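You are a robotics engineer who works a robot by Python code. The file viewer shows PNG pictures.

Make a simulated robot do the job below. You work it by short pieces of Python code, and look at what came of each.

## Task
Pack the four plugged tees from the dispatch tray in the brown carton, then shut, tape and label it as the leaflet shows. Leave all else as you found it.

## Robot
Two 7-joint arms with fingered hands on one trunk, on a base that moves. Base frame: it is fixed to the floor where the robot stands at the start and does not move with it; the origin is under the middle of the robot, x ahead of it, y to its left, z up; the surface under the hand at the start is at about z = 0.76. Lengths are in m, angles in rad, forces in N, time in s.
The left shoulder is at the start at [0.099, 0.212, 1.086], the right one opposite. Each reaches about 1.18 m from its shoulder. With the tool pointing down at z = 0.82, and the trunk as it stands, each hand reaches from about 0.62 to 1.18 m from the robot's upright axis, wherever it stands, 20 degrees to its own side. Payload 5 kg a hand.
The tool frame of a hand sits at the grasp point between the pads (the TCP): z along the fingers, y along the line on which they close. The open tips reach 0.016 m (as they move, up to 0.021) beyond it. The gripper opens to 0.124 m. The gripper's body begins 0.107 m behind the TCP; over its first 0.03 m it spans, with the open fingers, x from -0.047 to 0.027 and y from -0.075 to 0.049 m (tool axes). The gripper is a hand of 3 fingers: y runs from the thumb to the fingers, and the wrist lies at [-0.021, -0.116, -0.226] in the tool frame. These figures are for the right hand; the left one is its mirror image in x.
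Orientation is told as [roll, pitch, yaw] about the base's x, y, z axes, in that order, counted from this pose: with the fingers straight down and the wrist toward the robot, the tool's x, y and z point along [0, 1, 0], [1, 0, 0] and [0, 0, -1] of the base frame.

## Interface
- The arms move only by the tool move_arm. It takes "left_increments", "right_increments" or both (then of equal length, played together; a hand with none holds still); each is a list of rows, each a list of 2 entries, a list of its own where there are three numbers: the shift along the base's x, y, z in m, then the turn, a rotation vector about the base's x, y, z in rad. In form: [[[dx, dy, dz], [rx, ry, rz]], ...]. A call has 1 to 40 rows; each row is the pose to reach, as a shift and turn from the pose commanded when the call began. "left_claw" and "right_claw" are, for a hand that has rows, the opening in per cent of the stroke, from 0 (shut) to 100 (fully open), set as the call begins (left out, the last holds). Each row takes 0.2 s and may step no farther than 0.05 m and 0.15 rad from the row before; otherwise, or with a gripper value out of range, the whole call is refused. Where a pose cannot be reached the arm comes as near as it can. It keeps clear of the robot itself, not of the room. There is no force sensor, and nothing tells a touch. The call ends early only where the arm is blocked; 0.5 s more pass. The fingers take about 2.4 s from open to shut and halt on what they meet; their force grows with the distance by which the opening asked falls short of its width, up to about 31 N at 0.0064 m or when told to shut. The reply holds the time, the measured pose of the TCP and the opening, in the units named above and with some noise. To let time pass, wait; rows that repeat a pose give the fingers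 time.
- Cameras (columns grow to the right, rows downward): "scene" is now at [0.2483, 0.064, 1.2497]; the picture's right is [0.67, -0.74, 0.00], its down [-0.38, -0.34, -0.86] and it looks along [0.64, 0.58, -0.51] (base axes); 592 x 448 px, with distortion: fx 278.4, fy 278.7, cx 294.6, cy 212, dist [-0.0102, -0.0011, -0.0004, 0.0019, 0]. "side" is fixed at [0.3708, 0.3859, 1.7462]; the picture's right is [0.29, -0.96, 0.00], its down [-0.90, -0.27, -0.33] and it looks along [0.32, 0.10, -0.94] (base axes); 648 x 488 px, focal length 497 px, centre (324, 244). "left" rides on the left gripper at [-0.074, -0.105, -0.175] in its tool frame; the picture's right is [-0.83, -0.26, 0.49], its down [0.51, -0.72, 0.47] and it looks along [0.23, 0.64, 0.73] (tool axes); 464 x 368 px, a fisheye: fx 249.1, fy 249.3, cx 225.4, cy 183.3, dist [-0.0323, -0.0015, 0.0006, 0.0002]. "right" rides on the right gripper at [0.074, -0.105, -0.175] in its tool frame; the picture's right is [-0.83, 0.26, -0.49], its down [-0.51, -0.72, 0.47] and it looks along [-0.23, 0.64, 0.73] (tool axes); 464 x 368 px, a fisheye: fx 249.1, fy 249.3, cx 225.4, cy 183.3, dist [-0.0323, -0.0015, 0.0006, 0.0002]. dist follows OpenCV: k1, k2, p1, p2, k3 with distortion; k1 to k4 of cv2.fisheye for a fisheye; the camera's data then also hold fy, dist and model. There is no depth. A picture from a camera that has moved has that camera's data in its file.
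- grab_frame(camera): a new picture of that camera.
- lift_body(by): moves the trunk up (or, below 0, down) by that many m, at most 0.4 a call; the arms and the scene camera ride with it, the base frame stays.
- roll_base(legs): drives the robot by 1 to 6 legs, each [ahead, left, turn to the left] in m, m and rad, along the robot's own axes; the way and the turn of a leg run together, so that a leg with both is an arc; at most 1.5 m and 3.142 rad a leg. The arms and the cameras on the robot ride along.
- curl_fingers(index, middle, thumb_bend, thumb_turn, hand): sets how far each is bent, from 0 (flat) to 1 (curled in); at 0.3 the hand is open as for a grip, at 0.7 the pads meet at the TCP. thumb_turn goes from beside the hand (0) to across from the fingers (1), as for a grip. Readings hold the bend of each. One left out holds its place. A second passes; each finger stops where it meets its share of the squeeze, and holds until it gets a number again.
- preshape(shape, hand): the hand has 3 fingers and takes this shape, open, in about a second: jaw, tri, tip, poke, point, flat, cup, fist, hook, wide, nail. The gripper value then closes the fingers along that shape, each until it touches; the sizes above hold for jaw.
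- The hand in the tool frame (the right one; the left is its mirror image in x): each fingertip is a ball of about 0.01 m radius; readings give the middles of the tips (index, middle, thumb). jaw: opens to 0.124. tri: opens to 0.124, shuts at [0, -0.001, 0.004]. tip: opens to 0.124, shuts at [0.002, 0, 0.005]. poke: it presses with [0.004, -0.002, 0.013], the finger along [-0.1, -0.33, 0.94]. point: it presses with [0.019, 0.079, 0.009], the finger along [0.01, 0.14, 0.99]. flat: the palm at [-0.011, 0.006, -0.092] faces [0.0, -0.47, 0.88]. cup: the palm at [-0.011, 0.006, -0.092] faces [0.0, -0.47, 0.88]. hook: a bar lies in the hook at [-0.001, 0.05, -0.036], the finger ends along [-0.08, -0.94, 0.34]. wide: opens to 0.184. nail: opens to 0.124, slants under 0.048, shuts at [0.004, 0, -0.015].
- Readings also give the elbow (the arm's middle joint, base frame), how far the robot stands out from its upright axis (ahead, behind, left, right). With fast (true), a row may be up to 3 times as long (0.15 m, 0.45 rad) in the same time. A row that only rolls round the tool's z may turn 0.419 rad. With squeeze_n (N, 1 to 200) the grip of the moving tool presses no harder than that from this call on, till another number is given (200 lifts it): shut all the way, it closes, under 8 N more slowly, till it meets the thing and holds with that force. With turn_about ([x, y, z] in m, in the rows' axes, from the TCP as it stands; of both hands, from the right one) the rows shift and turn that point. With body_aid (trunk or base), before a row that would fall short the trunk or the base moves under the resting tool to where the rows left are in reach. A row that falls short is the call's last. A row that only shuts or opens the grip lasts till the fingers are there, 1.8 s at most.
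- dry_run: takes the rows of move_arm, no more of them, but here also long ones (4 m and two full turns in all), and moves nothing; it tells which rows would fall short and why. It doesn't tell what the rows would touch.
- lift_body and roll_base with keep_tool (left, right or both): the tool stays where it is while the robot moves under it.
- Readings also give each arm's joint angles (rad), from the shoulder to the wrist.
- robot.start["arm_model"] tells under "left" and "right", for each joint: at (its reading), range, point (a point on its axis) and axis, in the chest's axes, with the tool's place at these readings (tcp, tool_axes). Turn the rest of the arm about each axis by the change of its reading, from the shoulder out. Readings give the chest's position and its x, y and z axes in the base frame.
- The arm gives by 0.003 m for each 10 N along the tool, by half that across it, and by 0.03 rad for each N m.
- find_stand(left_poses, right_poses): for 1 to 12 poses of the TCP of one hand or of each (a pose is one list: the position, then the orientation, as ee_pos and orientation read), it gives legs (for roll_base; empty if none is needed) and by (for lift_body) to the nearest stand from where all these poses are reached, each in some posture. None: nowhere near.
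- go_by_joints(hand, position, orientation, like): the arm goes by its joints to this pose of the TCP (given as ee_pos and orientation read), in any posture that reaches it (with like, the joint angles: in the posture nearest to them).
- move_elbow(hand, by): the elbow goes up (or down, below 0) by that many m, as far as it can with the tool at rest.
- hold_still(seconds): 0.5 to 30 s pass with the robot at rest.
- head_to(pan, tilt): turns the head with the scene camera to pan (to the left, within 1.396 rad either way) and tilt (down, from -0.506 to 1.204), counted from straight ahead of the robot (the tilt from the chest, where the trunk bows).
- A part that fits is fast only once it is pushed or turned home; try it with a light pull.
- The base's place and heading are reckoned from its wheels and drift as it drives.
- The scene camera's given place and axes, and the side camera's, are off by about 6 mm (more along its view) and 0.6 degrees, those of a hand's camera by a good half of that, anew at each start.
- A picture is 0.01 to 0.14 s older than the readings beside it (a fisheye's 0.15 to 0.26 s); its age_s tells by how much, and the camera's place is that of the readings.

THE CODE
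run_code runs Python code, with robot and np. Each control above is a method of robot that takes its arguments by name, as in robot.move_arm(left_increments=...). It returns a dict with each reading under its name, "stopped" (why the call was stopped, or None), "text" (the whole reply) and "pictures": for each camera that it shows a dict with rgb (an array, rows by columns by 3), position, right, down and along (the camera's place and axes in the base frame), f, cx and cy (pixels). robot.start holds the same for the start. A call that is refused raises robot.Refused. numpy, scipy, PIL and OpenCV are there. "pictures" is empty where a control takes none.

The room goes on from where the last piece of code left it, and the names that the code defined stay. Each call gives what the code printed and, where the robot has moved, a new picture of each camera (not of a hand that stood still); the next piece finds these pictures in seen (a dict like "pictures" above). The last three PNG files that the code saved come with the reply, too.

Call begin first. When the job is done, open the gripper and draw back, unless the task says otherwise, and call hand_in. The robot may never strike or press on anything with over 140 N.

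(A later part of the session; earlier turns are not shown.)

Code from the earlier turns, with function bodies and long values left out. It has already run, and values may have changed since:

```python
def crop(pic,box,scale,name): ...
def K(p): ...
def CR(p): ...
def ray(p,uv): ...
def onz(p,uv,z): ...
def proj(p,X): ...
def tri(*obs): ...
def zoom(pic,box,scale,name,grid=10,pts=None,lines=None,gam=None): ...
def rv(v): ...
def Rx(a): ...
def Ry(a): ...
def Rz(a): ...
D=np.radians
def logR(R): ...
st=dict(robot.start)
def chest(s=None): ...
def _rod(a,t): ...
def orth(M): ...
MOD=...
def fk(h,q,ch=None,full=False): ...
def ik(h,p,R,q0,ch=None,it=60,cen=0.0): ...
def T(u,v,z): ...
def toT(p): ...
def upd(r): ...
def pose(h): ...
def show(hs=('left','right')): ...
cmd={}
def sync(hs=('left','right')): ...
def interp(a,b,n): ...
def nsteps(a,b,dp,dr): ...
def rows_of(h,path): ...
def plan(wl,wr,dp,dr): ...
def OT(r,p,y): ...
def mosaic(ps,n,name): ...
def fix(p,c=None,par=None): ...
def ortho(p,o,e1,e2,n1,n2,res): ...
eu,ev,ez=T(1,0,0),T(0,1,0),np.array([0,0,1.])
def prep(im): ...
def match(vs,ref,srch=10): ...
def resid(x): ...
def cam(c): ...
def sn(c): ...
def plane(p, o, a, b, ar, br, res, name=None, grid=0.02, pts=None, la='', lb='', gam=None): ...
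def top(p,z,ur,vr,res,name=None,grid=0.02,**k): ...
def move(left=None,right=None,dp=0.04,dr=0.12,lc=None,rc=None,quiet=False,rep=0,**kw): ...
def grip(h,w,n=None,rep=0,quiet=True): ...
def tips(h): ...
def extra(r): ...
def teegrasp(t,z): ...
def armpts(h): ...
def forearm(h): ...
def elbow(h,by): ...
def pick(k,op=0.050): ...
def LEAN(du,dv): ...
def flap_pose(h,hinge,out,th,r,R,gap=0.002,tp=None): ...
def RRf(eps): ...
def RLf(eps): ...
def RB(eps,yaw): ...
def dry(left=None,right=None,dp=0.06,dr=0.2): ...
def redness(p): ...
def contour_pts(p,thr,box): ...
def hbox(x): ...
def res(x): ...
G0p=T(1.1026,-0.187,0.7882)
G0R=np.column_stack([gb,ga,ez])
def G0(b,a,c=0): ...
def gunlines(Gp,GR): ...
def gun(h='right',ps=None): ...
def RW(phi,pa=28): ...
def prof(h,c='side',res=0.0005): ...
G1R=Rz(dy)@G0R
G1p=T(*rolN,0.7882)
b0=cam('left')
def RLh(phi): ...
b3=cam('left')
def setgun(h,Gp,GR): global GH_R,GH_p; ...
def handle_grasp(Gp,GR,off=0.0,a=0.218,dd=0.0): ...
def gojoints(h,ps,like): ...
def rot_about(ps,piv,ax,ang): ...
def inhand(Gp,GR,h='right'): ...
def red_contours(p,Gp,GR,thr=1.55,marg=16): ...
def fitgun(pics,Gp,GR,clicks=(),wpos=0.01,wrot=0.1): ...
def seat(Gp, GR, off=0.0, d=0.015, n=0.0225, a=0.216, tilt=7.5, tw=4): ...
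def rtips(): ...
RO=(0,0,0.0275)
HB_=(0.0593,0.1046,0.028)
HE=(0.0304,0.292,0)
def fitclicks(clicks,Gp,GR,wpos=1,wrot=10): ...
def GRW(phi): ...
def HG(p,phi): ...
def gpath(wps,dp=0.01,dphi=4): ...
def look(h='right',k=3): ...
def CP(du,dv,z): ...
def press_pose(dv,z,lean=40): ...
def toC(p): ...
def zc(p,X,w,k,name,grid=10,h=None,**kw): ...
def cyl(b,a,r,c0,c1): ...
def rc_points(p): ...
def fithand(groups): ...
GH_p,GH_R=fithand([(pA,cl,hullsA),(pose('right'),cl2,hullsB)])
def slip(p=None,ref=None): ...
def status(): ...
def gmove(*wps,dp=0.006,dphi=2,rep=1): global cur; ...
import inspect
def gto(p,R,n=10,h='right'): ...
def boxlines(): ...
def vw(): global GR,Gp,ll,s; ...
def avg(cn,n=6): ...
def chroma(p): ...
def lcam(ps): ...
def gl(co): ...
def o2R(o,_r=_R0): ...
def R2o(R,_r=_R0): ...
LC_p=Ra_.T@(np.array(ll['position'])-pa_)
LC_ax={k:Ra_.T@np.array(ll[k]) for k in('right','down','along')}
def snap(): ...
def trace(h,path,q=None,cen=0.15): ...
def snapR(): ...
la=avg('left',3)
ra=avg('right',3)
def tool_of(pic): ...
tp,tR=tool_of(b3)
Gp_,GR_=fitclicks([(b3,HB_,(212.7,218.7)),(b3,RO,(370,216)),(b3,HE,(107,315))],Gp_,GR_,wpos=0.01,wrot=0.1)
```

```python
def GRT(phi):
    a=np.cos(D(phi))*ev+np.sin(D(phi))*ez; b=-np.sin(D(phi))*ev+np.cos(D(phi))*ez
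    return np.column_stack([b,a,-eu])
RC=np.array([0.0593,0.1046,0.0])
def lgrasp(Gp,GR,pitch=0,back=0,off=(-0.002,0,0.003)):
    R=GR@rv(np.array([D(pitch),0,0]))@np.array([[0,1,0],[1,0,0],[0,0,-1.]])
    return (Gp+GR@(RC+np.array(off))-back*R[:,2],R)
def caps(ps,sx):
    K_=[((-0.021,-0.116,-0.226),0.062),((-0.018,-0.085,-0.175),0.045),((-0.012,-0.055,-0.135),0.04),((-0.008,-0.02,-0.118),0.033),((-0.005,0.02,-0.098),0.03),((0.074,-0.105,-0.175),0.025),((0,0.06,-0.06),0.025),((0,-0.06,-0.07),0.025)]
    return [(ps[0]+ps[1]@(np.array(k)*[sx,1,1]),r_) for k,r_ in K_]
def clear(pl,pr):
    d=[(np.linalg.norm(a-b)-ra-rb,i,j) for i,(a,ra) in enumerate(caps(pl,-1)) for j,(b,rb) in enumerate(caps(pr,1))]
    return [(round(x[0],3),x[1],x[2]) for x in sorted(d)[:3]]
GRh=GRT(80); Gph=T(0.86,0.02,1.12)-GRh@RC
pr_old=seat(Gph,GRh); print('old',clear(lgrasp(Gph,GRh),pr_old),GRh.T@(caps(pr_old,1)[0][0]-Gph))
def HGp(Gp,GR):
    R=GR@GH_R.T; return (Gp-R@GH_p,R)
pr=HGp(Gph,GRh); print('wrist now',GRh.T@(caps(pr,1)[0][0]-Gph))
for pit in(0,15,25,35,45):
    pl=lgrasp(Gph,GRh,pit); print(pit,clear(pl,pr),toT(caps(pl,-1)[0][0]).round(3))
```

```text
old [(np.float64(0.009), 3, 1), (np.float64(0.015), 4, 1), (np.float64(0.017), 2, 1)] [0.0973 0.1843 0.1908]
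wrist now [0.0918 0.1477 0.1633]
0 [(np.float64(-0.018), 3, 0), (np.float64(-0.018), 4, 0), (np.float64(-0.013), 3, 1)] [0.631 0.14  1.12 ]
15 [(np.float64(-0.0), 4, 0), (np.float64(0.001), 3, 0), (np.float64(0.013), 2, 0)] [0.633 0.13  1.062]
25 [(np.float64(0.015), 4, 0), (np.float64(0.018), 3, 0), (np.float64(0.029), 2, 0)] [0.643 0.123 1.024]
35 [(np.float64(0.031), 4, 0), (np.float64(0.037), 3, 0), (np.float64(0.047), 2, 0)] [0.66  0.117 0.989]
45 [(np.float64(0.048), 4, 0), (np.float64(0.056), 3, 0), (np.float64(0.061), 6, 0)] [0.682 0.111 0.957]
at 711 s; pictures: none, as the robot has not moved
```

```python
PIT=28
pl=lgrasp(G0p,G0R,PIT); print(toT(pl[0]),toT(caps(pl,-1)[0][0]),toT(caps(pl,-1)[5][0]))
def P7(ps): return ps[0].tolist()+R2o(ps[1]).tolist()
r=robot.find_stand(left_poses=[P7(pl),P7((pl[0]+0.15*ez,pl[1]))]); print(r['text'][:600])
rng=np.random.default_rng(0)
def sols(h,ps,n=25,ch=None):
    out=[]
    for _ in range(n):
        m=MOD[h]['rng']; q0=m[:,0]+(m[:,1]-m[:,0])*rng.random(7)
        q,e1,e2=ik(h,ps[0],ps[1],q0,ch=ch,it=80,cen=0.1)
        if e1<0.002 and e2<0.01 and all(np.abs(q-o).max()>0.5 for o in out): out.append(q)
    for q in out:
        P_=fk(h,q,ch,full=True)[2]; print('  q',q.round(2),'elb',toT(P_[3]).round(2),'wr',toT(P_[5]).round(2))
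    return out
o1=sols('left',pl); print('handover'); o2=sols('left',lgrasp(Gph,GRh,PIT))
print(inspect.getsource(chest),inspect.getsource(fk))
```

```text
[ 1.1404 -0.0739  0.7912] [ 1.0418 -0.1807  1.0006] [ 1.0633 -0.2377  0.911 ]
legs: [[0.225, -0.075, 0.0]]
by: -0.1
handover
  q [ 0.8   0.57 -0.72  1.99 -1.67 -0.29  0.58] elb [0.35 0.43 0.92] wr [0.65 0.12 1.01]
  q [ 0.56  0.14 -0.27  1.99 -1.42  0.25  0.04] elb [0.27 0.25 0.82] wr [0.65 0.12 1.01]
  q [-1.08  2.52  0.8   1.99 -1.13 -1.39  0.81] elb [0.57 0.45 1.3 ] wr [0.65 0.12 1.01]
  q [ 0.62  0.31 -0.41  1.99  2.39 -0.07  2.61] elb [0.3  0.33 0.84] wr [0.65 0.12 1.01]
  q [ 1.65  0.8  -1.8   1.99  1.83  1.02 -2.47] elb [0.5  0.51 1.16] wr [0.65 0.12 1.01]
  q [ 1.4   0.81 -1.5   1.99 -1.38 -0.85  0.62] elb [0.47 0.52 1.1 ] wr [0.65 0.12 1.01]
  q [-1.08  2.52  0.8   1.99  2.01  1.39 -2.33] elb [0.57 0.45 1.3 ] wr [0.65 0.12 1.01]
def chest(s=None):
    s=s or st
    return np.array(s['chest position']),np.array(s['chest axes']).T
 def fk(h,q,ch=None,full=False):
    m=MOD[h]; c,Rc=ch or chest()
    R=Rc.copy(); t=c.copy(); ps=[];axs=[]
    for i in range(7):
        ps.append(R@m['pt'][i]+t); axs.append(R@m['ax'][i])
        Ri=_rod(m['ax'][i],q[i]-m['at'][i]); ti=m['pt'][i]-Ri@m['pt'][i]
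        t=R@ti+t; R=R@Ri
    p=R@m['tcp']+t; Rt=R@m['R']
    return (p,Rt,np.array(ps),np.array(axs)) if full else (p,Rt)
at 711 s; pictures: scene, side
```

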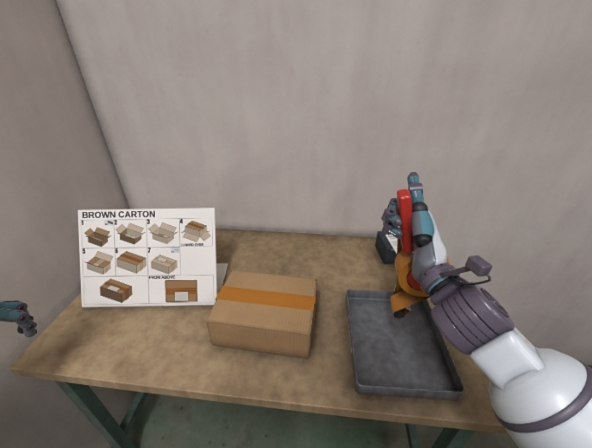

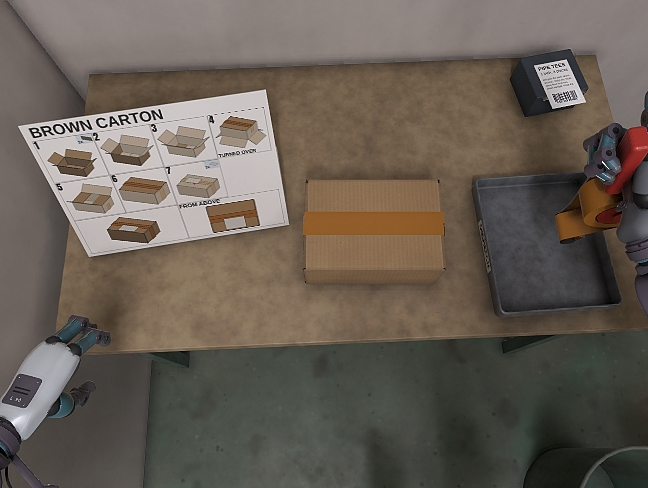

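```python
w=gto(Gph,GRh,14)
if dry(right=w):
    move(right=w,rep=1); forearm('right')
    r=upd(robot.preshape(shape='wide',hand='left')); print(st['left_fingertips'])
    s=cam('side'); c=cam('scene'); ll=cam('left'); Gp,GR=gun()
    zc(s,Gp+0.12*ez,100,5,'a.png',10,gam=0.7,lines=gunlines(Gp,GR))
    zc(c,Gp+0.14*ez,90,5,'b.png',10,gam=0.7,lines=gunlines(Gp,GR))
pre=lgrasp(Gph,GRh,PIT,0.13); print(toT(pre[0]),toT(caps(pre,-1)[0][0]),toT(caps(pre,-1)[5][0]))
wp=[(T(0.62,0.45,1.08),OT(0,-50,-10)),(T(0.70,0.22,1.06),pre[1]),pre]
dry(left=wp); trace('left',plan(wp,None,0.03,0.1)['left'])
```

```text
['every row is in reach']
right T [0.8937 0.1364 1.2547] o [105.4  -3.2 -26.2] w 0.0 q [ 1.06  0.2  -0.71  1.89 -0.3  -0.6   2.46] elb [ 0.468 -0.301  0.93 ]
   err {'right': ([0.0037, -0.0006, -0.0003], [-0.002, 0.001, -0.002])}
right elbow [ 0.469 -0.299  0.929] bulge [ 0.609 -0.134  1.053] wrist [ 0.698 -0.004  1.168]
[[-0.0078, 0.1003, -0.0187], [0.0159, 0.0988, -0.0166], [0.0023, -0.1022, -0.0171]]
[0.7422 0.0114 1.0595] [0.5328 0.1104 0.9532] [0.6224 0.0892 0.8961]
['left hand would fall short: row 16, 17 (row 16: the arm would meet the other arm; short by 0.021 m and 0.0 rad; the last pose is in reach with the trunk moved by 0.05 m; with body_aid the robot looks for a place from which the rows are in reach)']
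  q [ 0.35  0.33 -0.44  2.14 -0.07  0.13 -1.34] err 0.0 0.0 elb [0.17 0.34 0.83] wr [0.53 0.11 0.95]
at 716 s; pictures: scene, right, left, side, a.png, b.png
```

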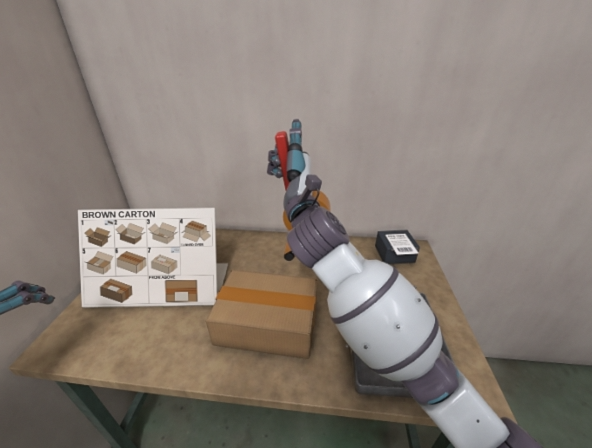

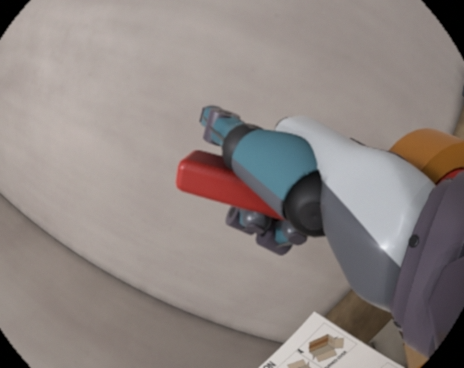

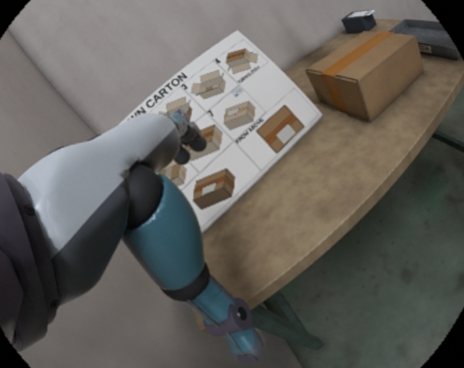

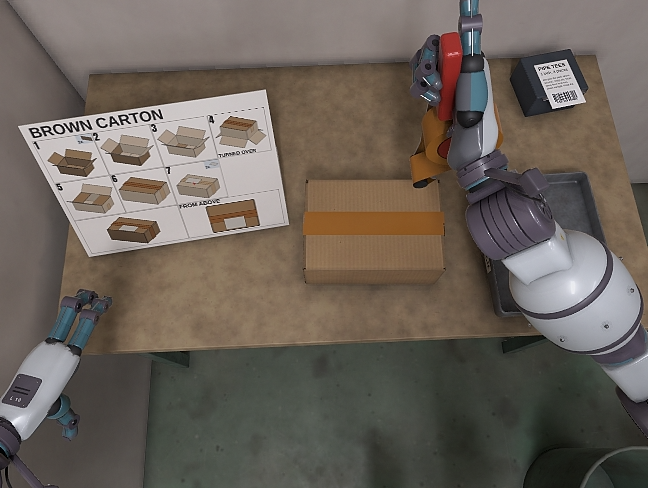

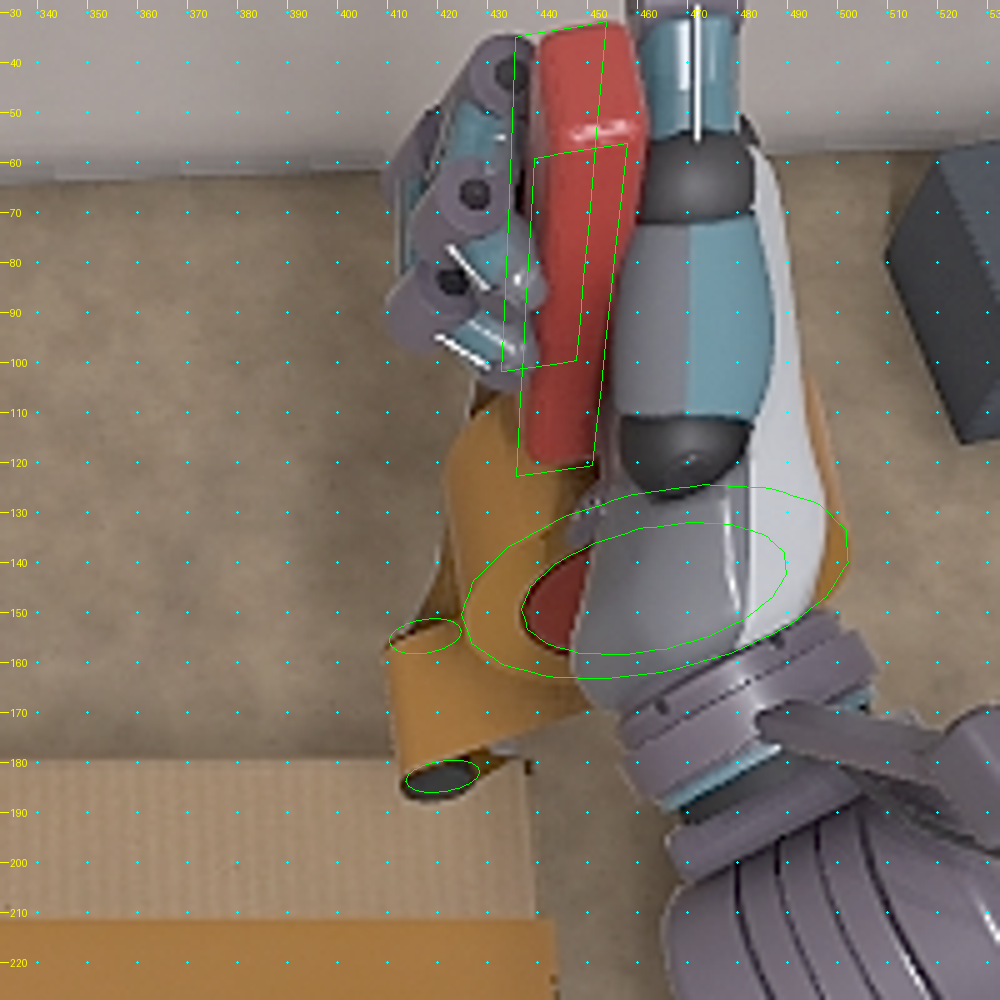

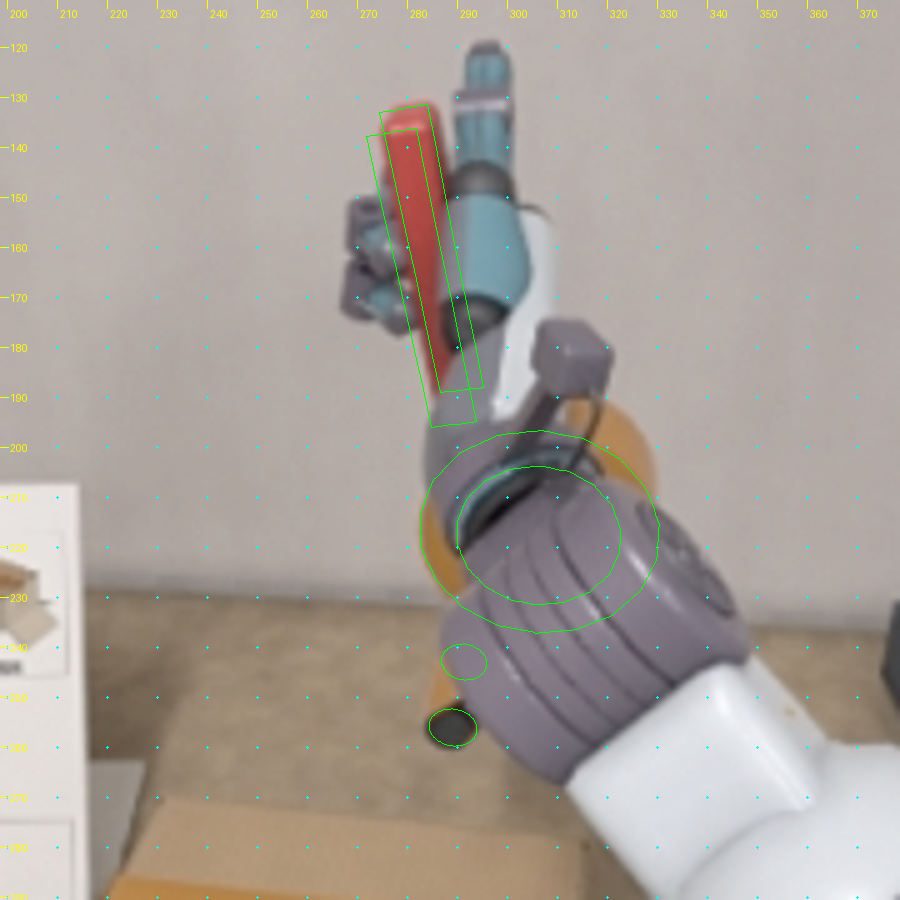

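```python
elbow('right',0.3); show(['right']); sync(['right'])
s=cam('side'); c=cam('scene'); Gp,GR=gun()
zc(s,Gp+0.12*ez,100,5,'a.png',10,gam=0.7,lines=gunlines(Gp,GR))
zc(c,Gp+0.14*ez,90,5,'b.png',10,gam=0.7,lines=gunlines(Gp,GR))
for pit in(28,35):
    pre=lgrasp(Gph,GRh,pit,0.11)
    wp=[(T(0.62,0.45,1.08),OT(0,-50,-10)),(T(0.72,0.24,1.05),pre[1]),pre,lgrasp(Gph,GRh,pit)]
    dry(left=wp,dp=0.04)
```

```text
None ['right hand out of reach, approached as far as the arm can: row 1']
right elbow [ 0.525 -0.385  1.024] bulge [ 0.636 -0.174  1.097] wrist [ 0.699 -0.004  1.168]
right T [0.8929 0.1364 1.2558] o [105.5  -3.1 -26.2] w 0.0 q [ 1.31  0.4  -1.04  1.89 -0.49 -0.73  2.98] elb [ 0.53  -0.386  1.026]
['left hand would fall short: row 21, 22, 23 (row 21: the arm would meet the other arm; short by 0.023 m and 0.0 rad; another posture of the arm reaches the last pose; with body_aid the robot looks for a place from which the rows are in reach)']
['every row is in reach']
at 718 s; pictures: scene, side, a.png, b.png
```

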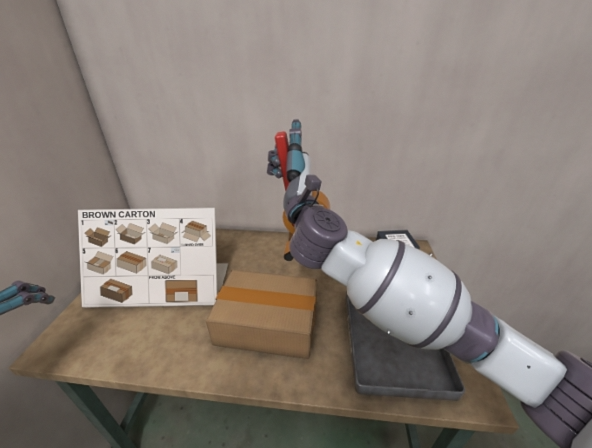

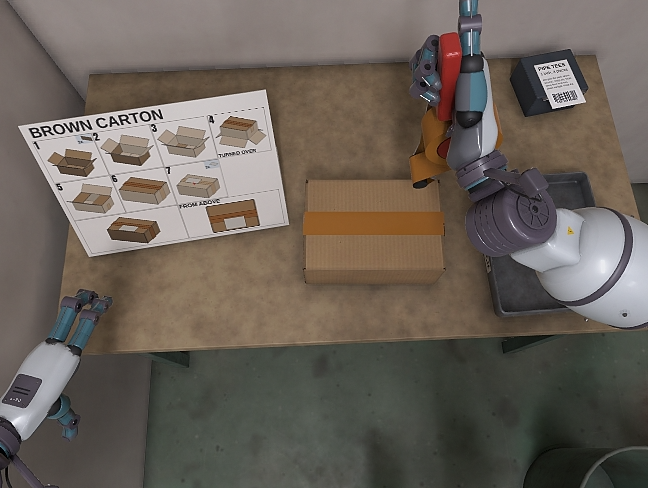

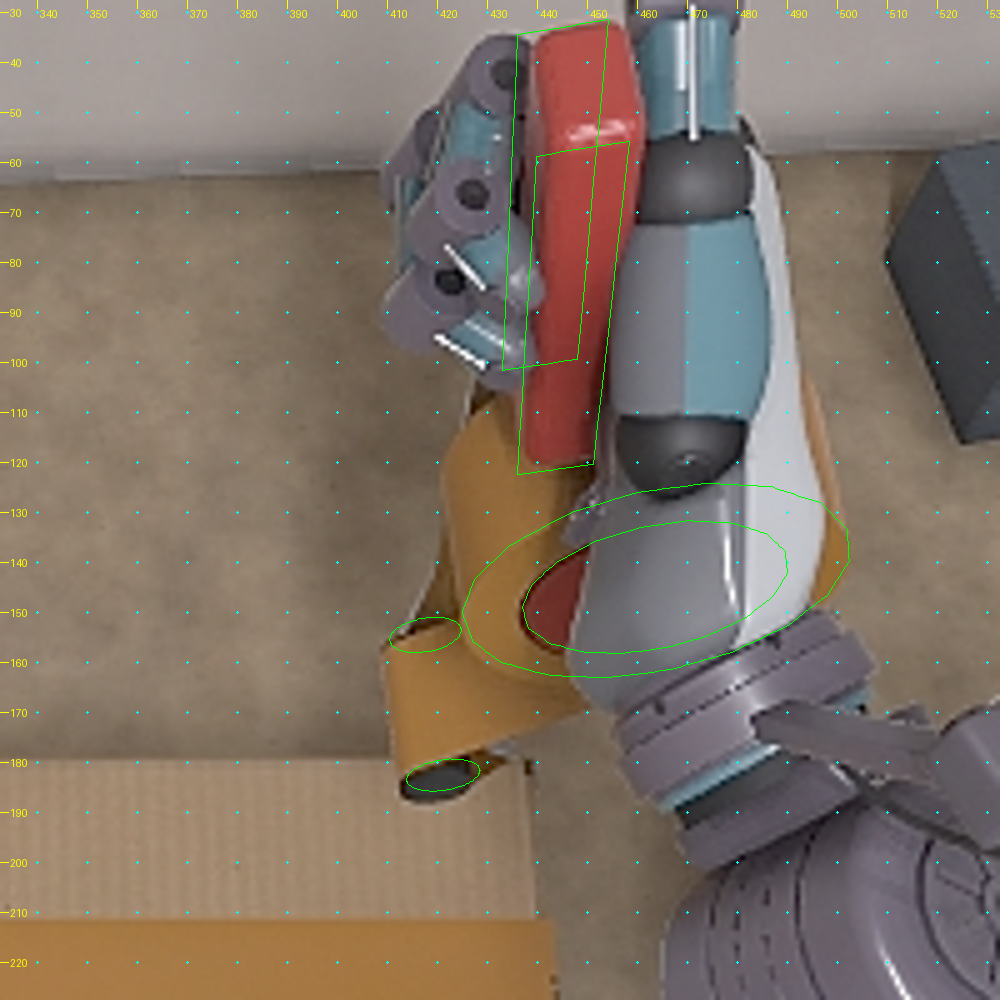

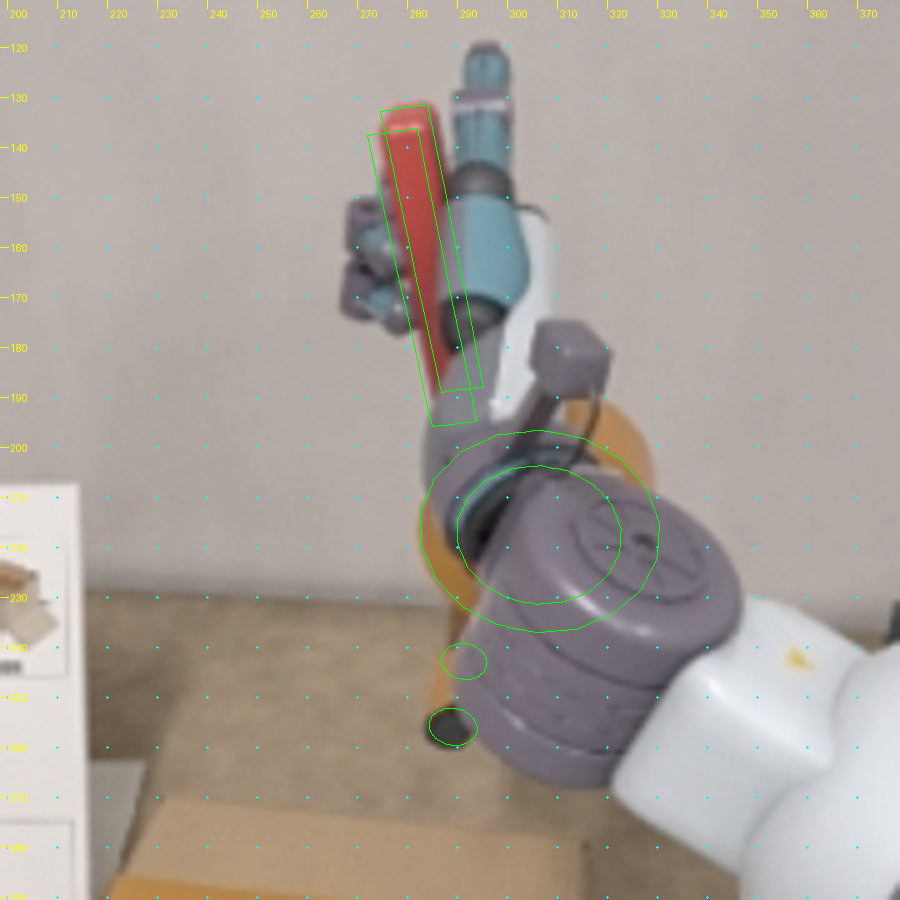

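```python
Gq,GRq=fitgun([s,c],Gp,GR,clicks=[(s,RO,(419.3,184)),(c,RO,(288.3,256.3))])
setgun('right',Gq,GRq)
move(right=(cmd['right'][0]+0.04*ez,cmd['right'][1]),rep=1); forearm('right')
Gp,GR=gun(); PIT=35
pre=lgrasp(Gp,GR,PIT,0.10); print(toT(pre[0]),toT(caps(pre,-1)[0][0]),toT(caps(pre,-1)[5][0]))
wp=[(T(0.62,0.45,1.10),OT(0,-50,-10)),(T(0.73,0.24,1.08),pre[1]),pre]
if dry(left=wp+[lgrasp(Gp,GR,PIT)],dp=0.04):
    move(left=wp,rep=1); forearm('left'); forearm('right')
    ll=cam('left'); Gp,GR=gun(); zoom(ll,(0,0,464,368),2.5,'a.png',50,gam=0.7,lines=gunlines(Gp,GR))
```

```text
fit [0.0005 0.001  0.0006] [-0.3  2.  -1.5] med [np.float64(0.76), np.float64(0.5)]
roller [0.8598 0.0635 1.009 ] a [0.0059 0.147  0.9891] c [-0.9995 -0.0312  0.0106]
right T [0.894  0.1368 1.2944] o [105.4  -3.2 -26.2] w 0.0 q [ 1.31  0.36 -0.96  1.91 -0.37 -0.74  2.83] elb [ 0.536 -0.369  1.022]
   err {'right': ([0.0011, 0.0004, -0.0014], [-0.002, -0.0, -0.0])}
right elbow [ 0.533 -0.371  1.022] bulge [ 0.64  -0.168  1.118] wrist [ 0.7   -0.005  1.207]
[0.7781 0.0111 1.1039] [0.5767 0.1029 0.9776] [0.6729 0.0878 0.9302]
['left hand would fall short: row 22 (row 22: the arm would meet the other arm; short by 0.016 m and 0.0 rad; another posture of the arm reaches the last pose; with body_aid the robot looks for a place from which the rows are in reach)']
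at 719 s; pictures: scene, right, side
```

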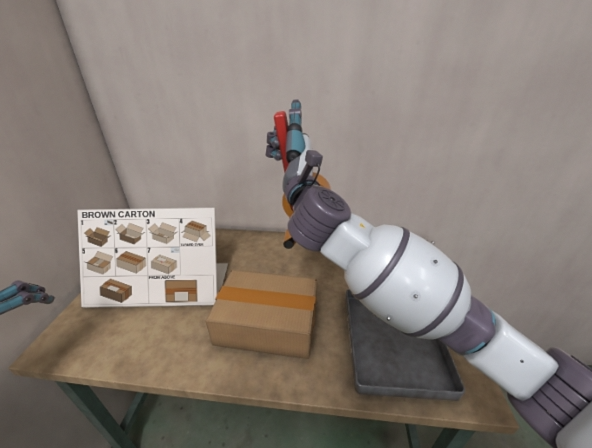

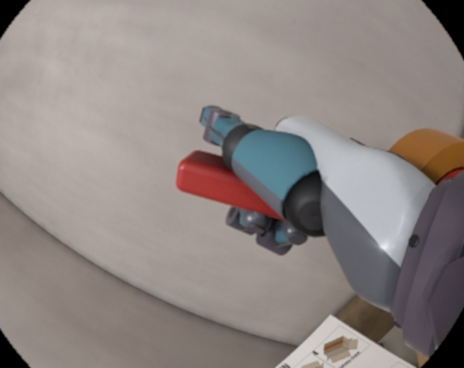

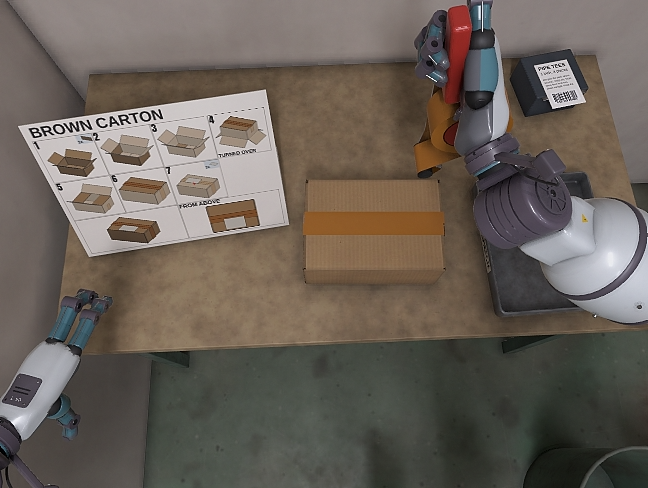

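```python
PIT=40
pre=lgrasp(Gp,GR,PIT,0.10); print(toT(pre[0]),toT(caps(pre,-1)[0][0]),toT(caps(pre,-1)[5][0]))
wp=[(T(0.62,0.45,1.10),OT(0,-50,-10)),(T(0.73,0.24,1.08),pre[1]),pre]
if dry(left=wp+[lgrasp(Gp,GR,PIT)],dp=0.04):
    move(left=wp,rep=1); forearm('left'); forearm('right')
    ll=cam('left'); Gp,GR=gun(); zoom(ll,(0,0,464,368),2.5,'a.png',50,gam=0.7,lines=gunlines(Gp,GR))
```

```text
[0.7834 0.0103 1.097 ] [0.5924 0.0998 0.954 ] [0.6926 0.0861 0.915 ]
['every row is in reach']
left T [0.7828 0.0076 1.0965] o [129.2  -8.4 -88. ] w 0.1839 q [ 1.62  0.74 -1.95  2.02  1.68  1.27 -2.65] elb [0.514 0.489 1.144]
   err {'left': ([-0.0006, -0.0027, -0.0005], [0.003, 0.003, 0.001])}
left elbow [0.515 0.491 1.144] bulge [0.57  0.276 1.031] wrist [0.59  0.097 0.955]
right elbow [ 0.532 -0.371  1.022] bulge [ 0.64  -0.168  1.118] wrist [ 0.7   -0.005  1.207]
at 725 s; pictures: scene, left, side, a.png
```

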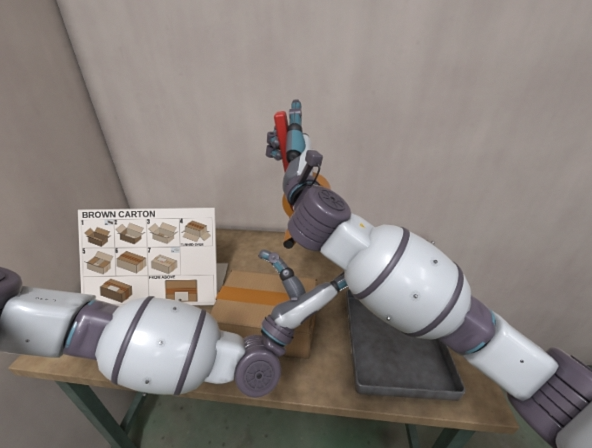

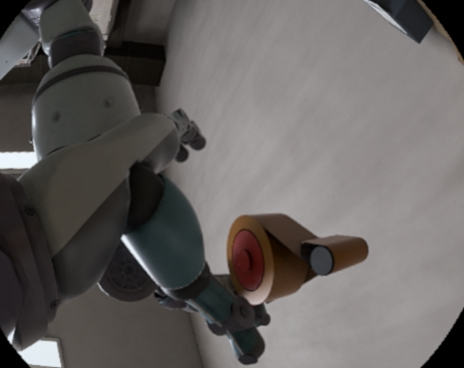

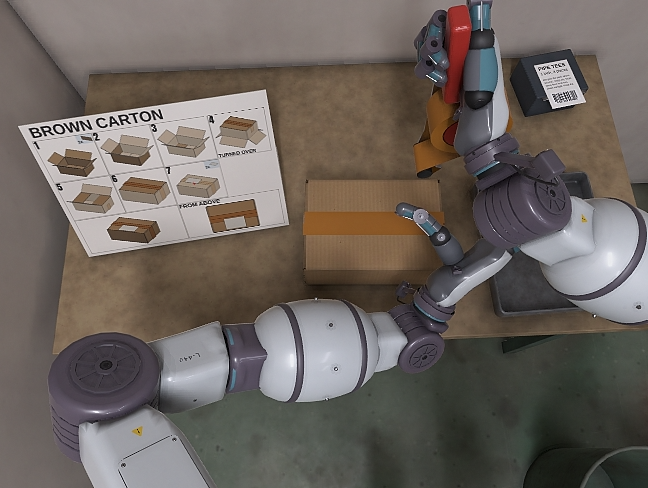

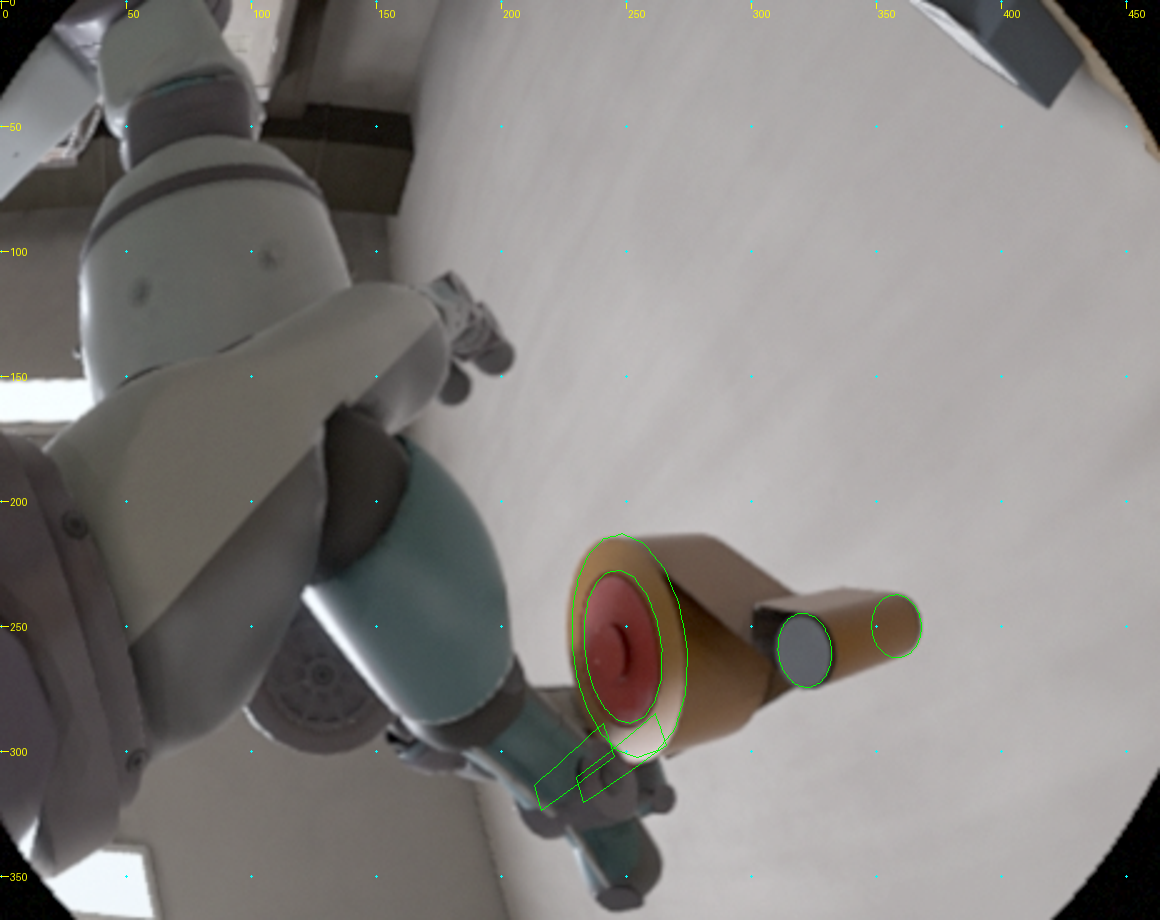

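```python
Gp,GR=gun(); gL=lgrasp(Gp,GR,PIT,off=(0,0,0.002))
if dry(left=gL,dp=0.02):
    move(left=gL,dp=0.015,rep=2)
    move(left=gL,lc=68,rep=3,quiet=True); print(st['left_grip_width'],st['left_fingertips'])
    print([(GR.T@(t-Gp)-RC).round(4) for t in tips('left')])
    ll=cam('left'); zoom(ll,(100,80,400,368),3.5,'a.png',50,gam=0.7,lines=gunlines(*gun()))
```

```text
['every row is in reach']
left T [0.8632 0.0166 1.1591] o [129.2  -8.4 -88. ] w 0.1839 q [ 1.74  0.74 -1.9   1.93  1.77  1.17 -2.54] elb [0.529 0.487 1.195]
   err {'left': ([0.0019, -0.0039, -0.0011], [0.003, 0.003, 0.001])}
0.1256 [[-0.0084, 0.0715, 0.0029], [0.0164, 0.0725, 0.0048], [-0.0008, -0.0739, 0.0024]]
[array([ 0.0752, -0.0067, -0.0073]), array([0.0762, 0.0135, 0.0071]), array([-0.0702, -0.0007, -0.0018])]
at 731 s; pictures: scene, left, side, a.png
```

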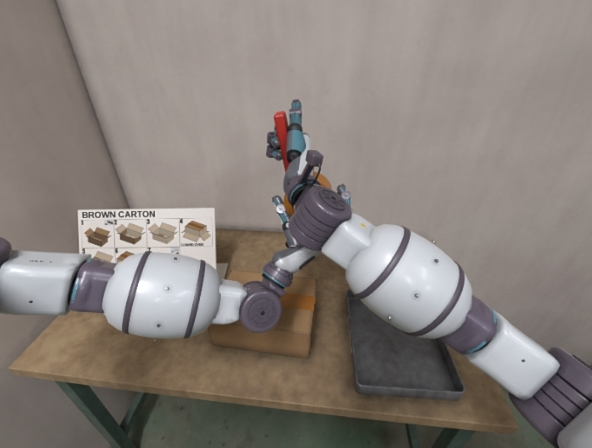

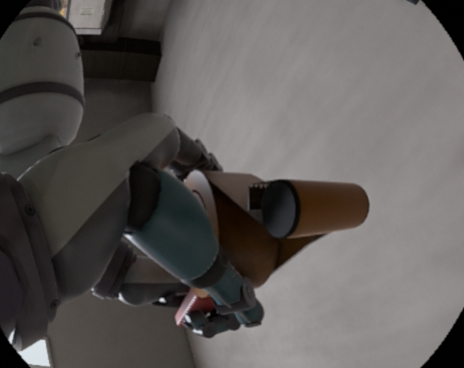

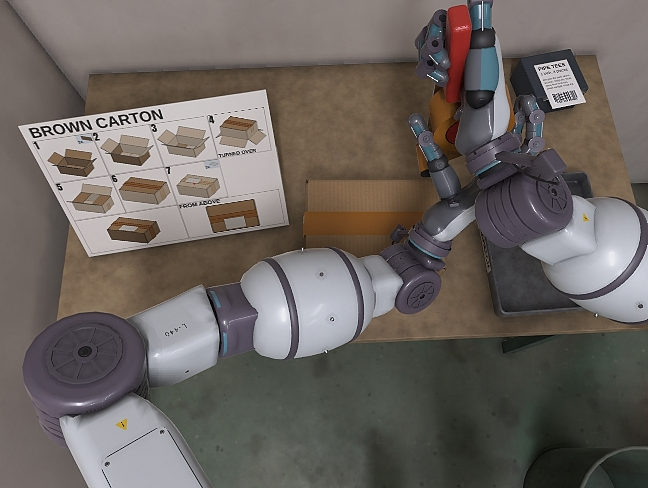

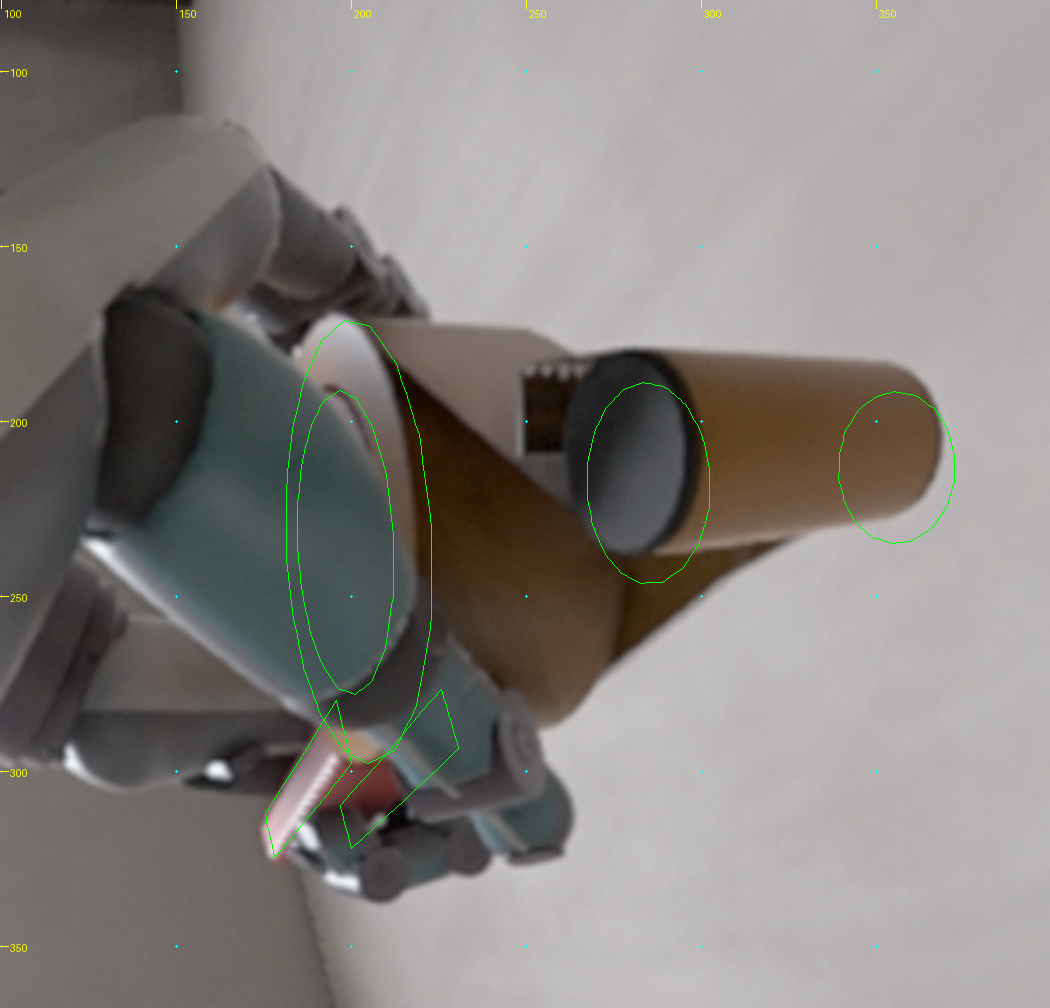

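```python
move(left=gL,lc=0,rep=4,squeeze_n=200); print(st['left_grip_width'],st['left_fingertips'],st['left_bend'])
print([(GR.T@(t-Gp)-RC).round(4) for t in tips('left')]); rtips()
ll=cam('left'); zoom(ll,(100,80,400,368),3.5,'a.png',50,gam=0.7,lines=gunlines(*gun()))
print([k for k in st])
```

```text
left T [0.863  0.0169 1.1589] o [129.3  -8.5 -88. ] w 0.1119 q [ 1.74  0.74 -1.9   1.93  1.77  1.17 -2.54] elb [0.532 0.489 1.189]
   err {'left': ([0.0017, -0.0037, -0.0013], [0.001, 0.002, 0.001])}
0.1119 [[-0.0087, 0.0579, 0.0046], [0.0165, 0.0587, 0.0048], [-0.001, -0.0657, 0.0043]] [0.39, 0.39, 0.33, 0.98]
[array([ 0.0613, -0.0057, -0.0087]), array([0.0622, 0.0138, 0.0073]), array([-0.0622,  0.0002, -0.0034])]
  R tips [(0.009, -0.0069, 0.034), (-0.0154, -0.0123, 0.0258), (0.062, 0.0659, 0.0104)]
['stopped', 'text', 'time_s', 'left_ee_pos', 'left_orientation', 'left_grip_width', 'left_shape', 'left_bend', 'left_fingertips', 'left_joint angles', 'left_elbow', 'right_ee_pos', 'right_orientation', 'right_grip_width', 'right_shape', 'right_bend', 'right_fingertips', 'right_joint angles', 'right_elbow', 'trunk travel left (down, up)', 'robot x, y, heading', 'stands out', 'chest position', 'chest axes', 'head pan, tilt', 'pictures', 'arm_model', "left joints allow a turn about the tool's z of", "right joints allow a turn about the tool's z of", 'right hand out of reach, approached as far as the arm can']
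at 733 s; pictures: scene, left, side, a.png
```

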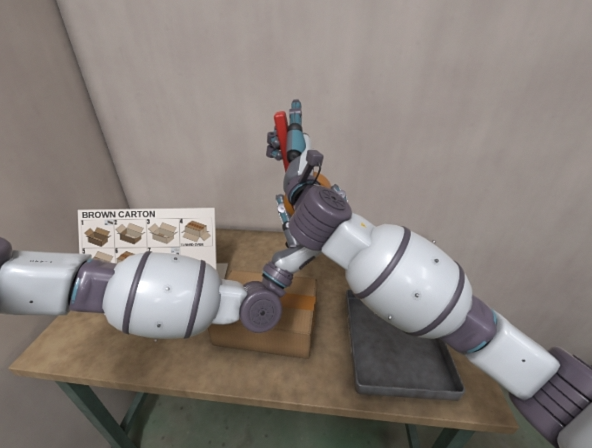

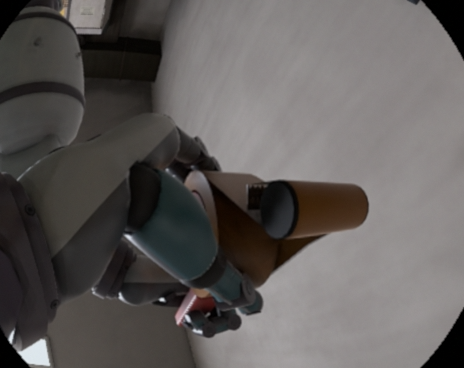

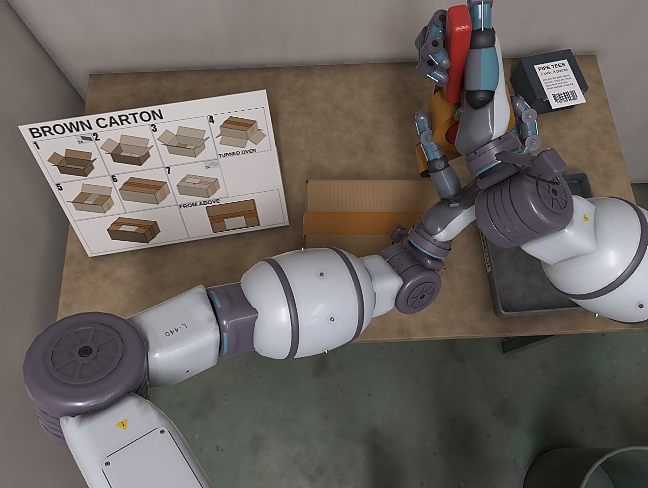

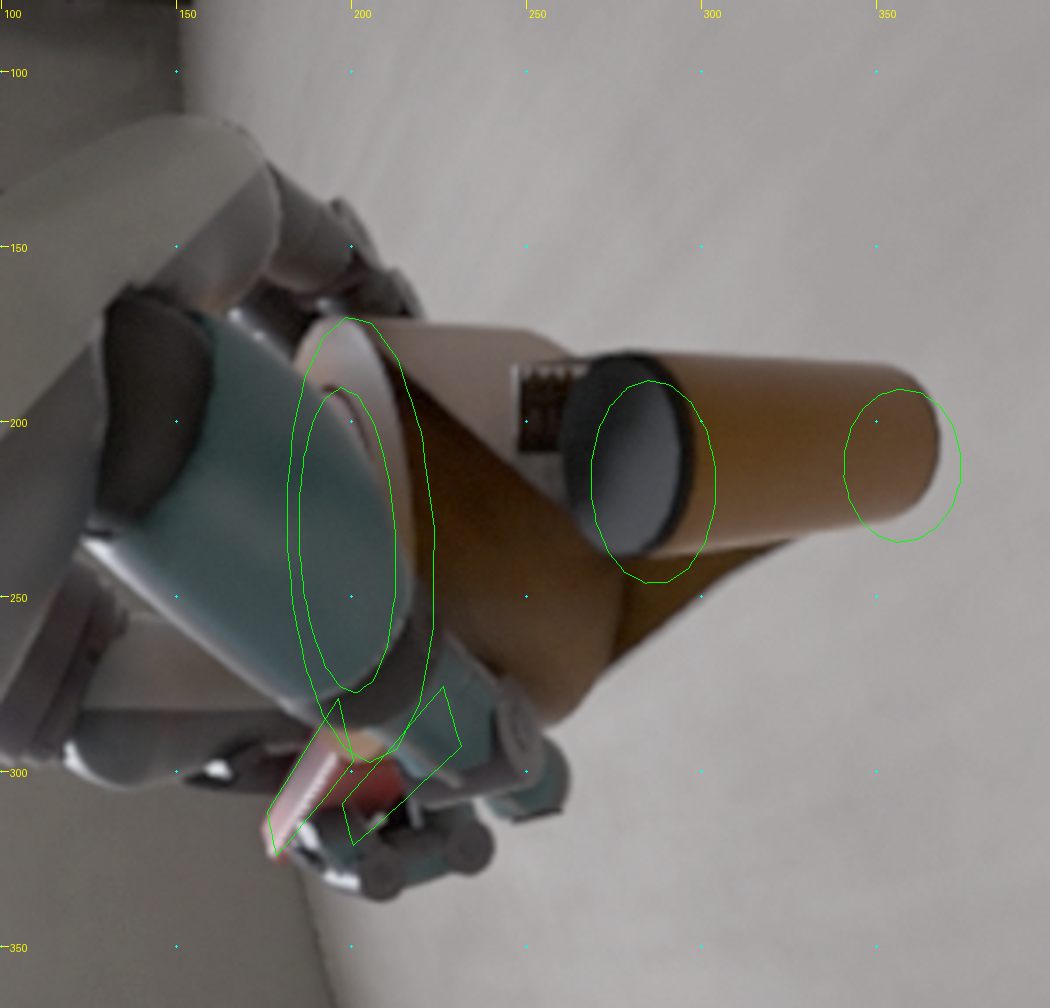

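```python
l0=cam('left')
sync(['right'])
move(right=cmd['right'],rc=100,rep=4); rtips(); print(st['left_grip_width'])
l1_=cam('left')
mosaic([zoom(p,(100,80,400,368),3,None,50,gam=0.7) for p in(l0,l1_)],2,'a.png')
```

```text
right T [0.8938 0.1365 1.2942] o [105.5  -2.9 -26. ] w 0.0399 q [ 1.31  0.36 -0.96  1.91 -0.37 -0.74  2.83] elb [ 0.531 -0.37   1.023]
   err {'right': ([-0.0003, -0.0001, -0.0003], [0.006, 0.005, 0.0])}
  R tips [(0.012, 0.0648, 0.0469), (-0.0139, 0.074, 0.052), (0.0619, 0.0644, 0.0112)]
0.1106
at 735 s; pictures: scene, right, side, a.png
```

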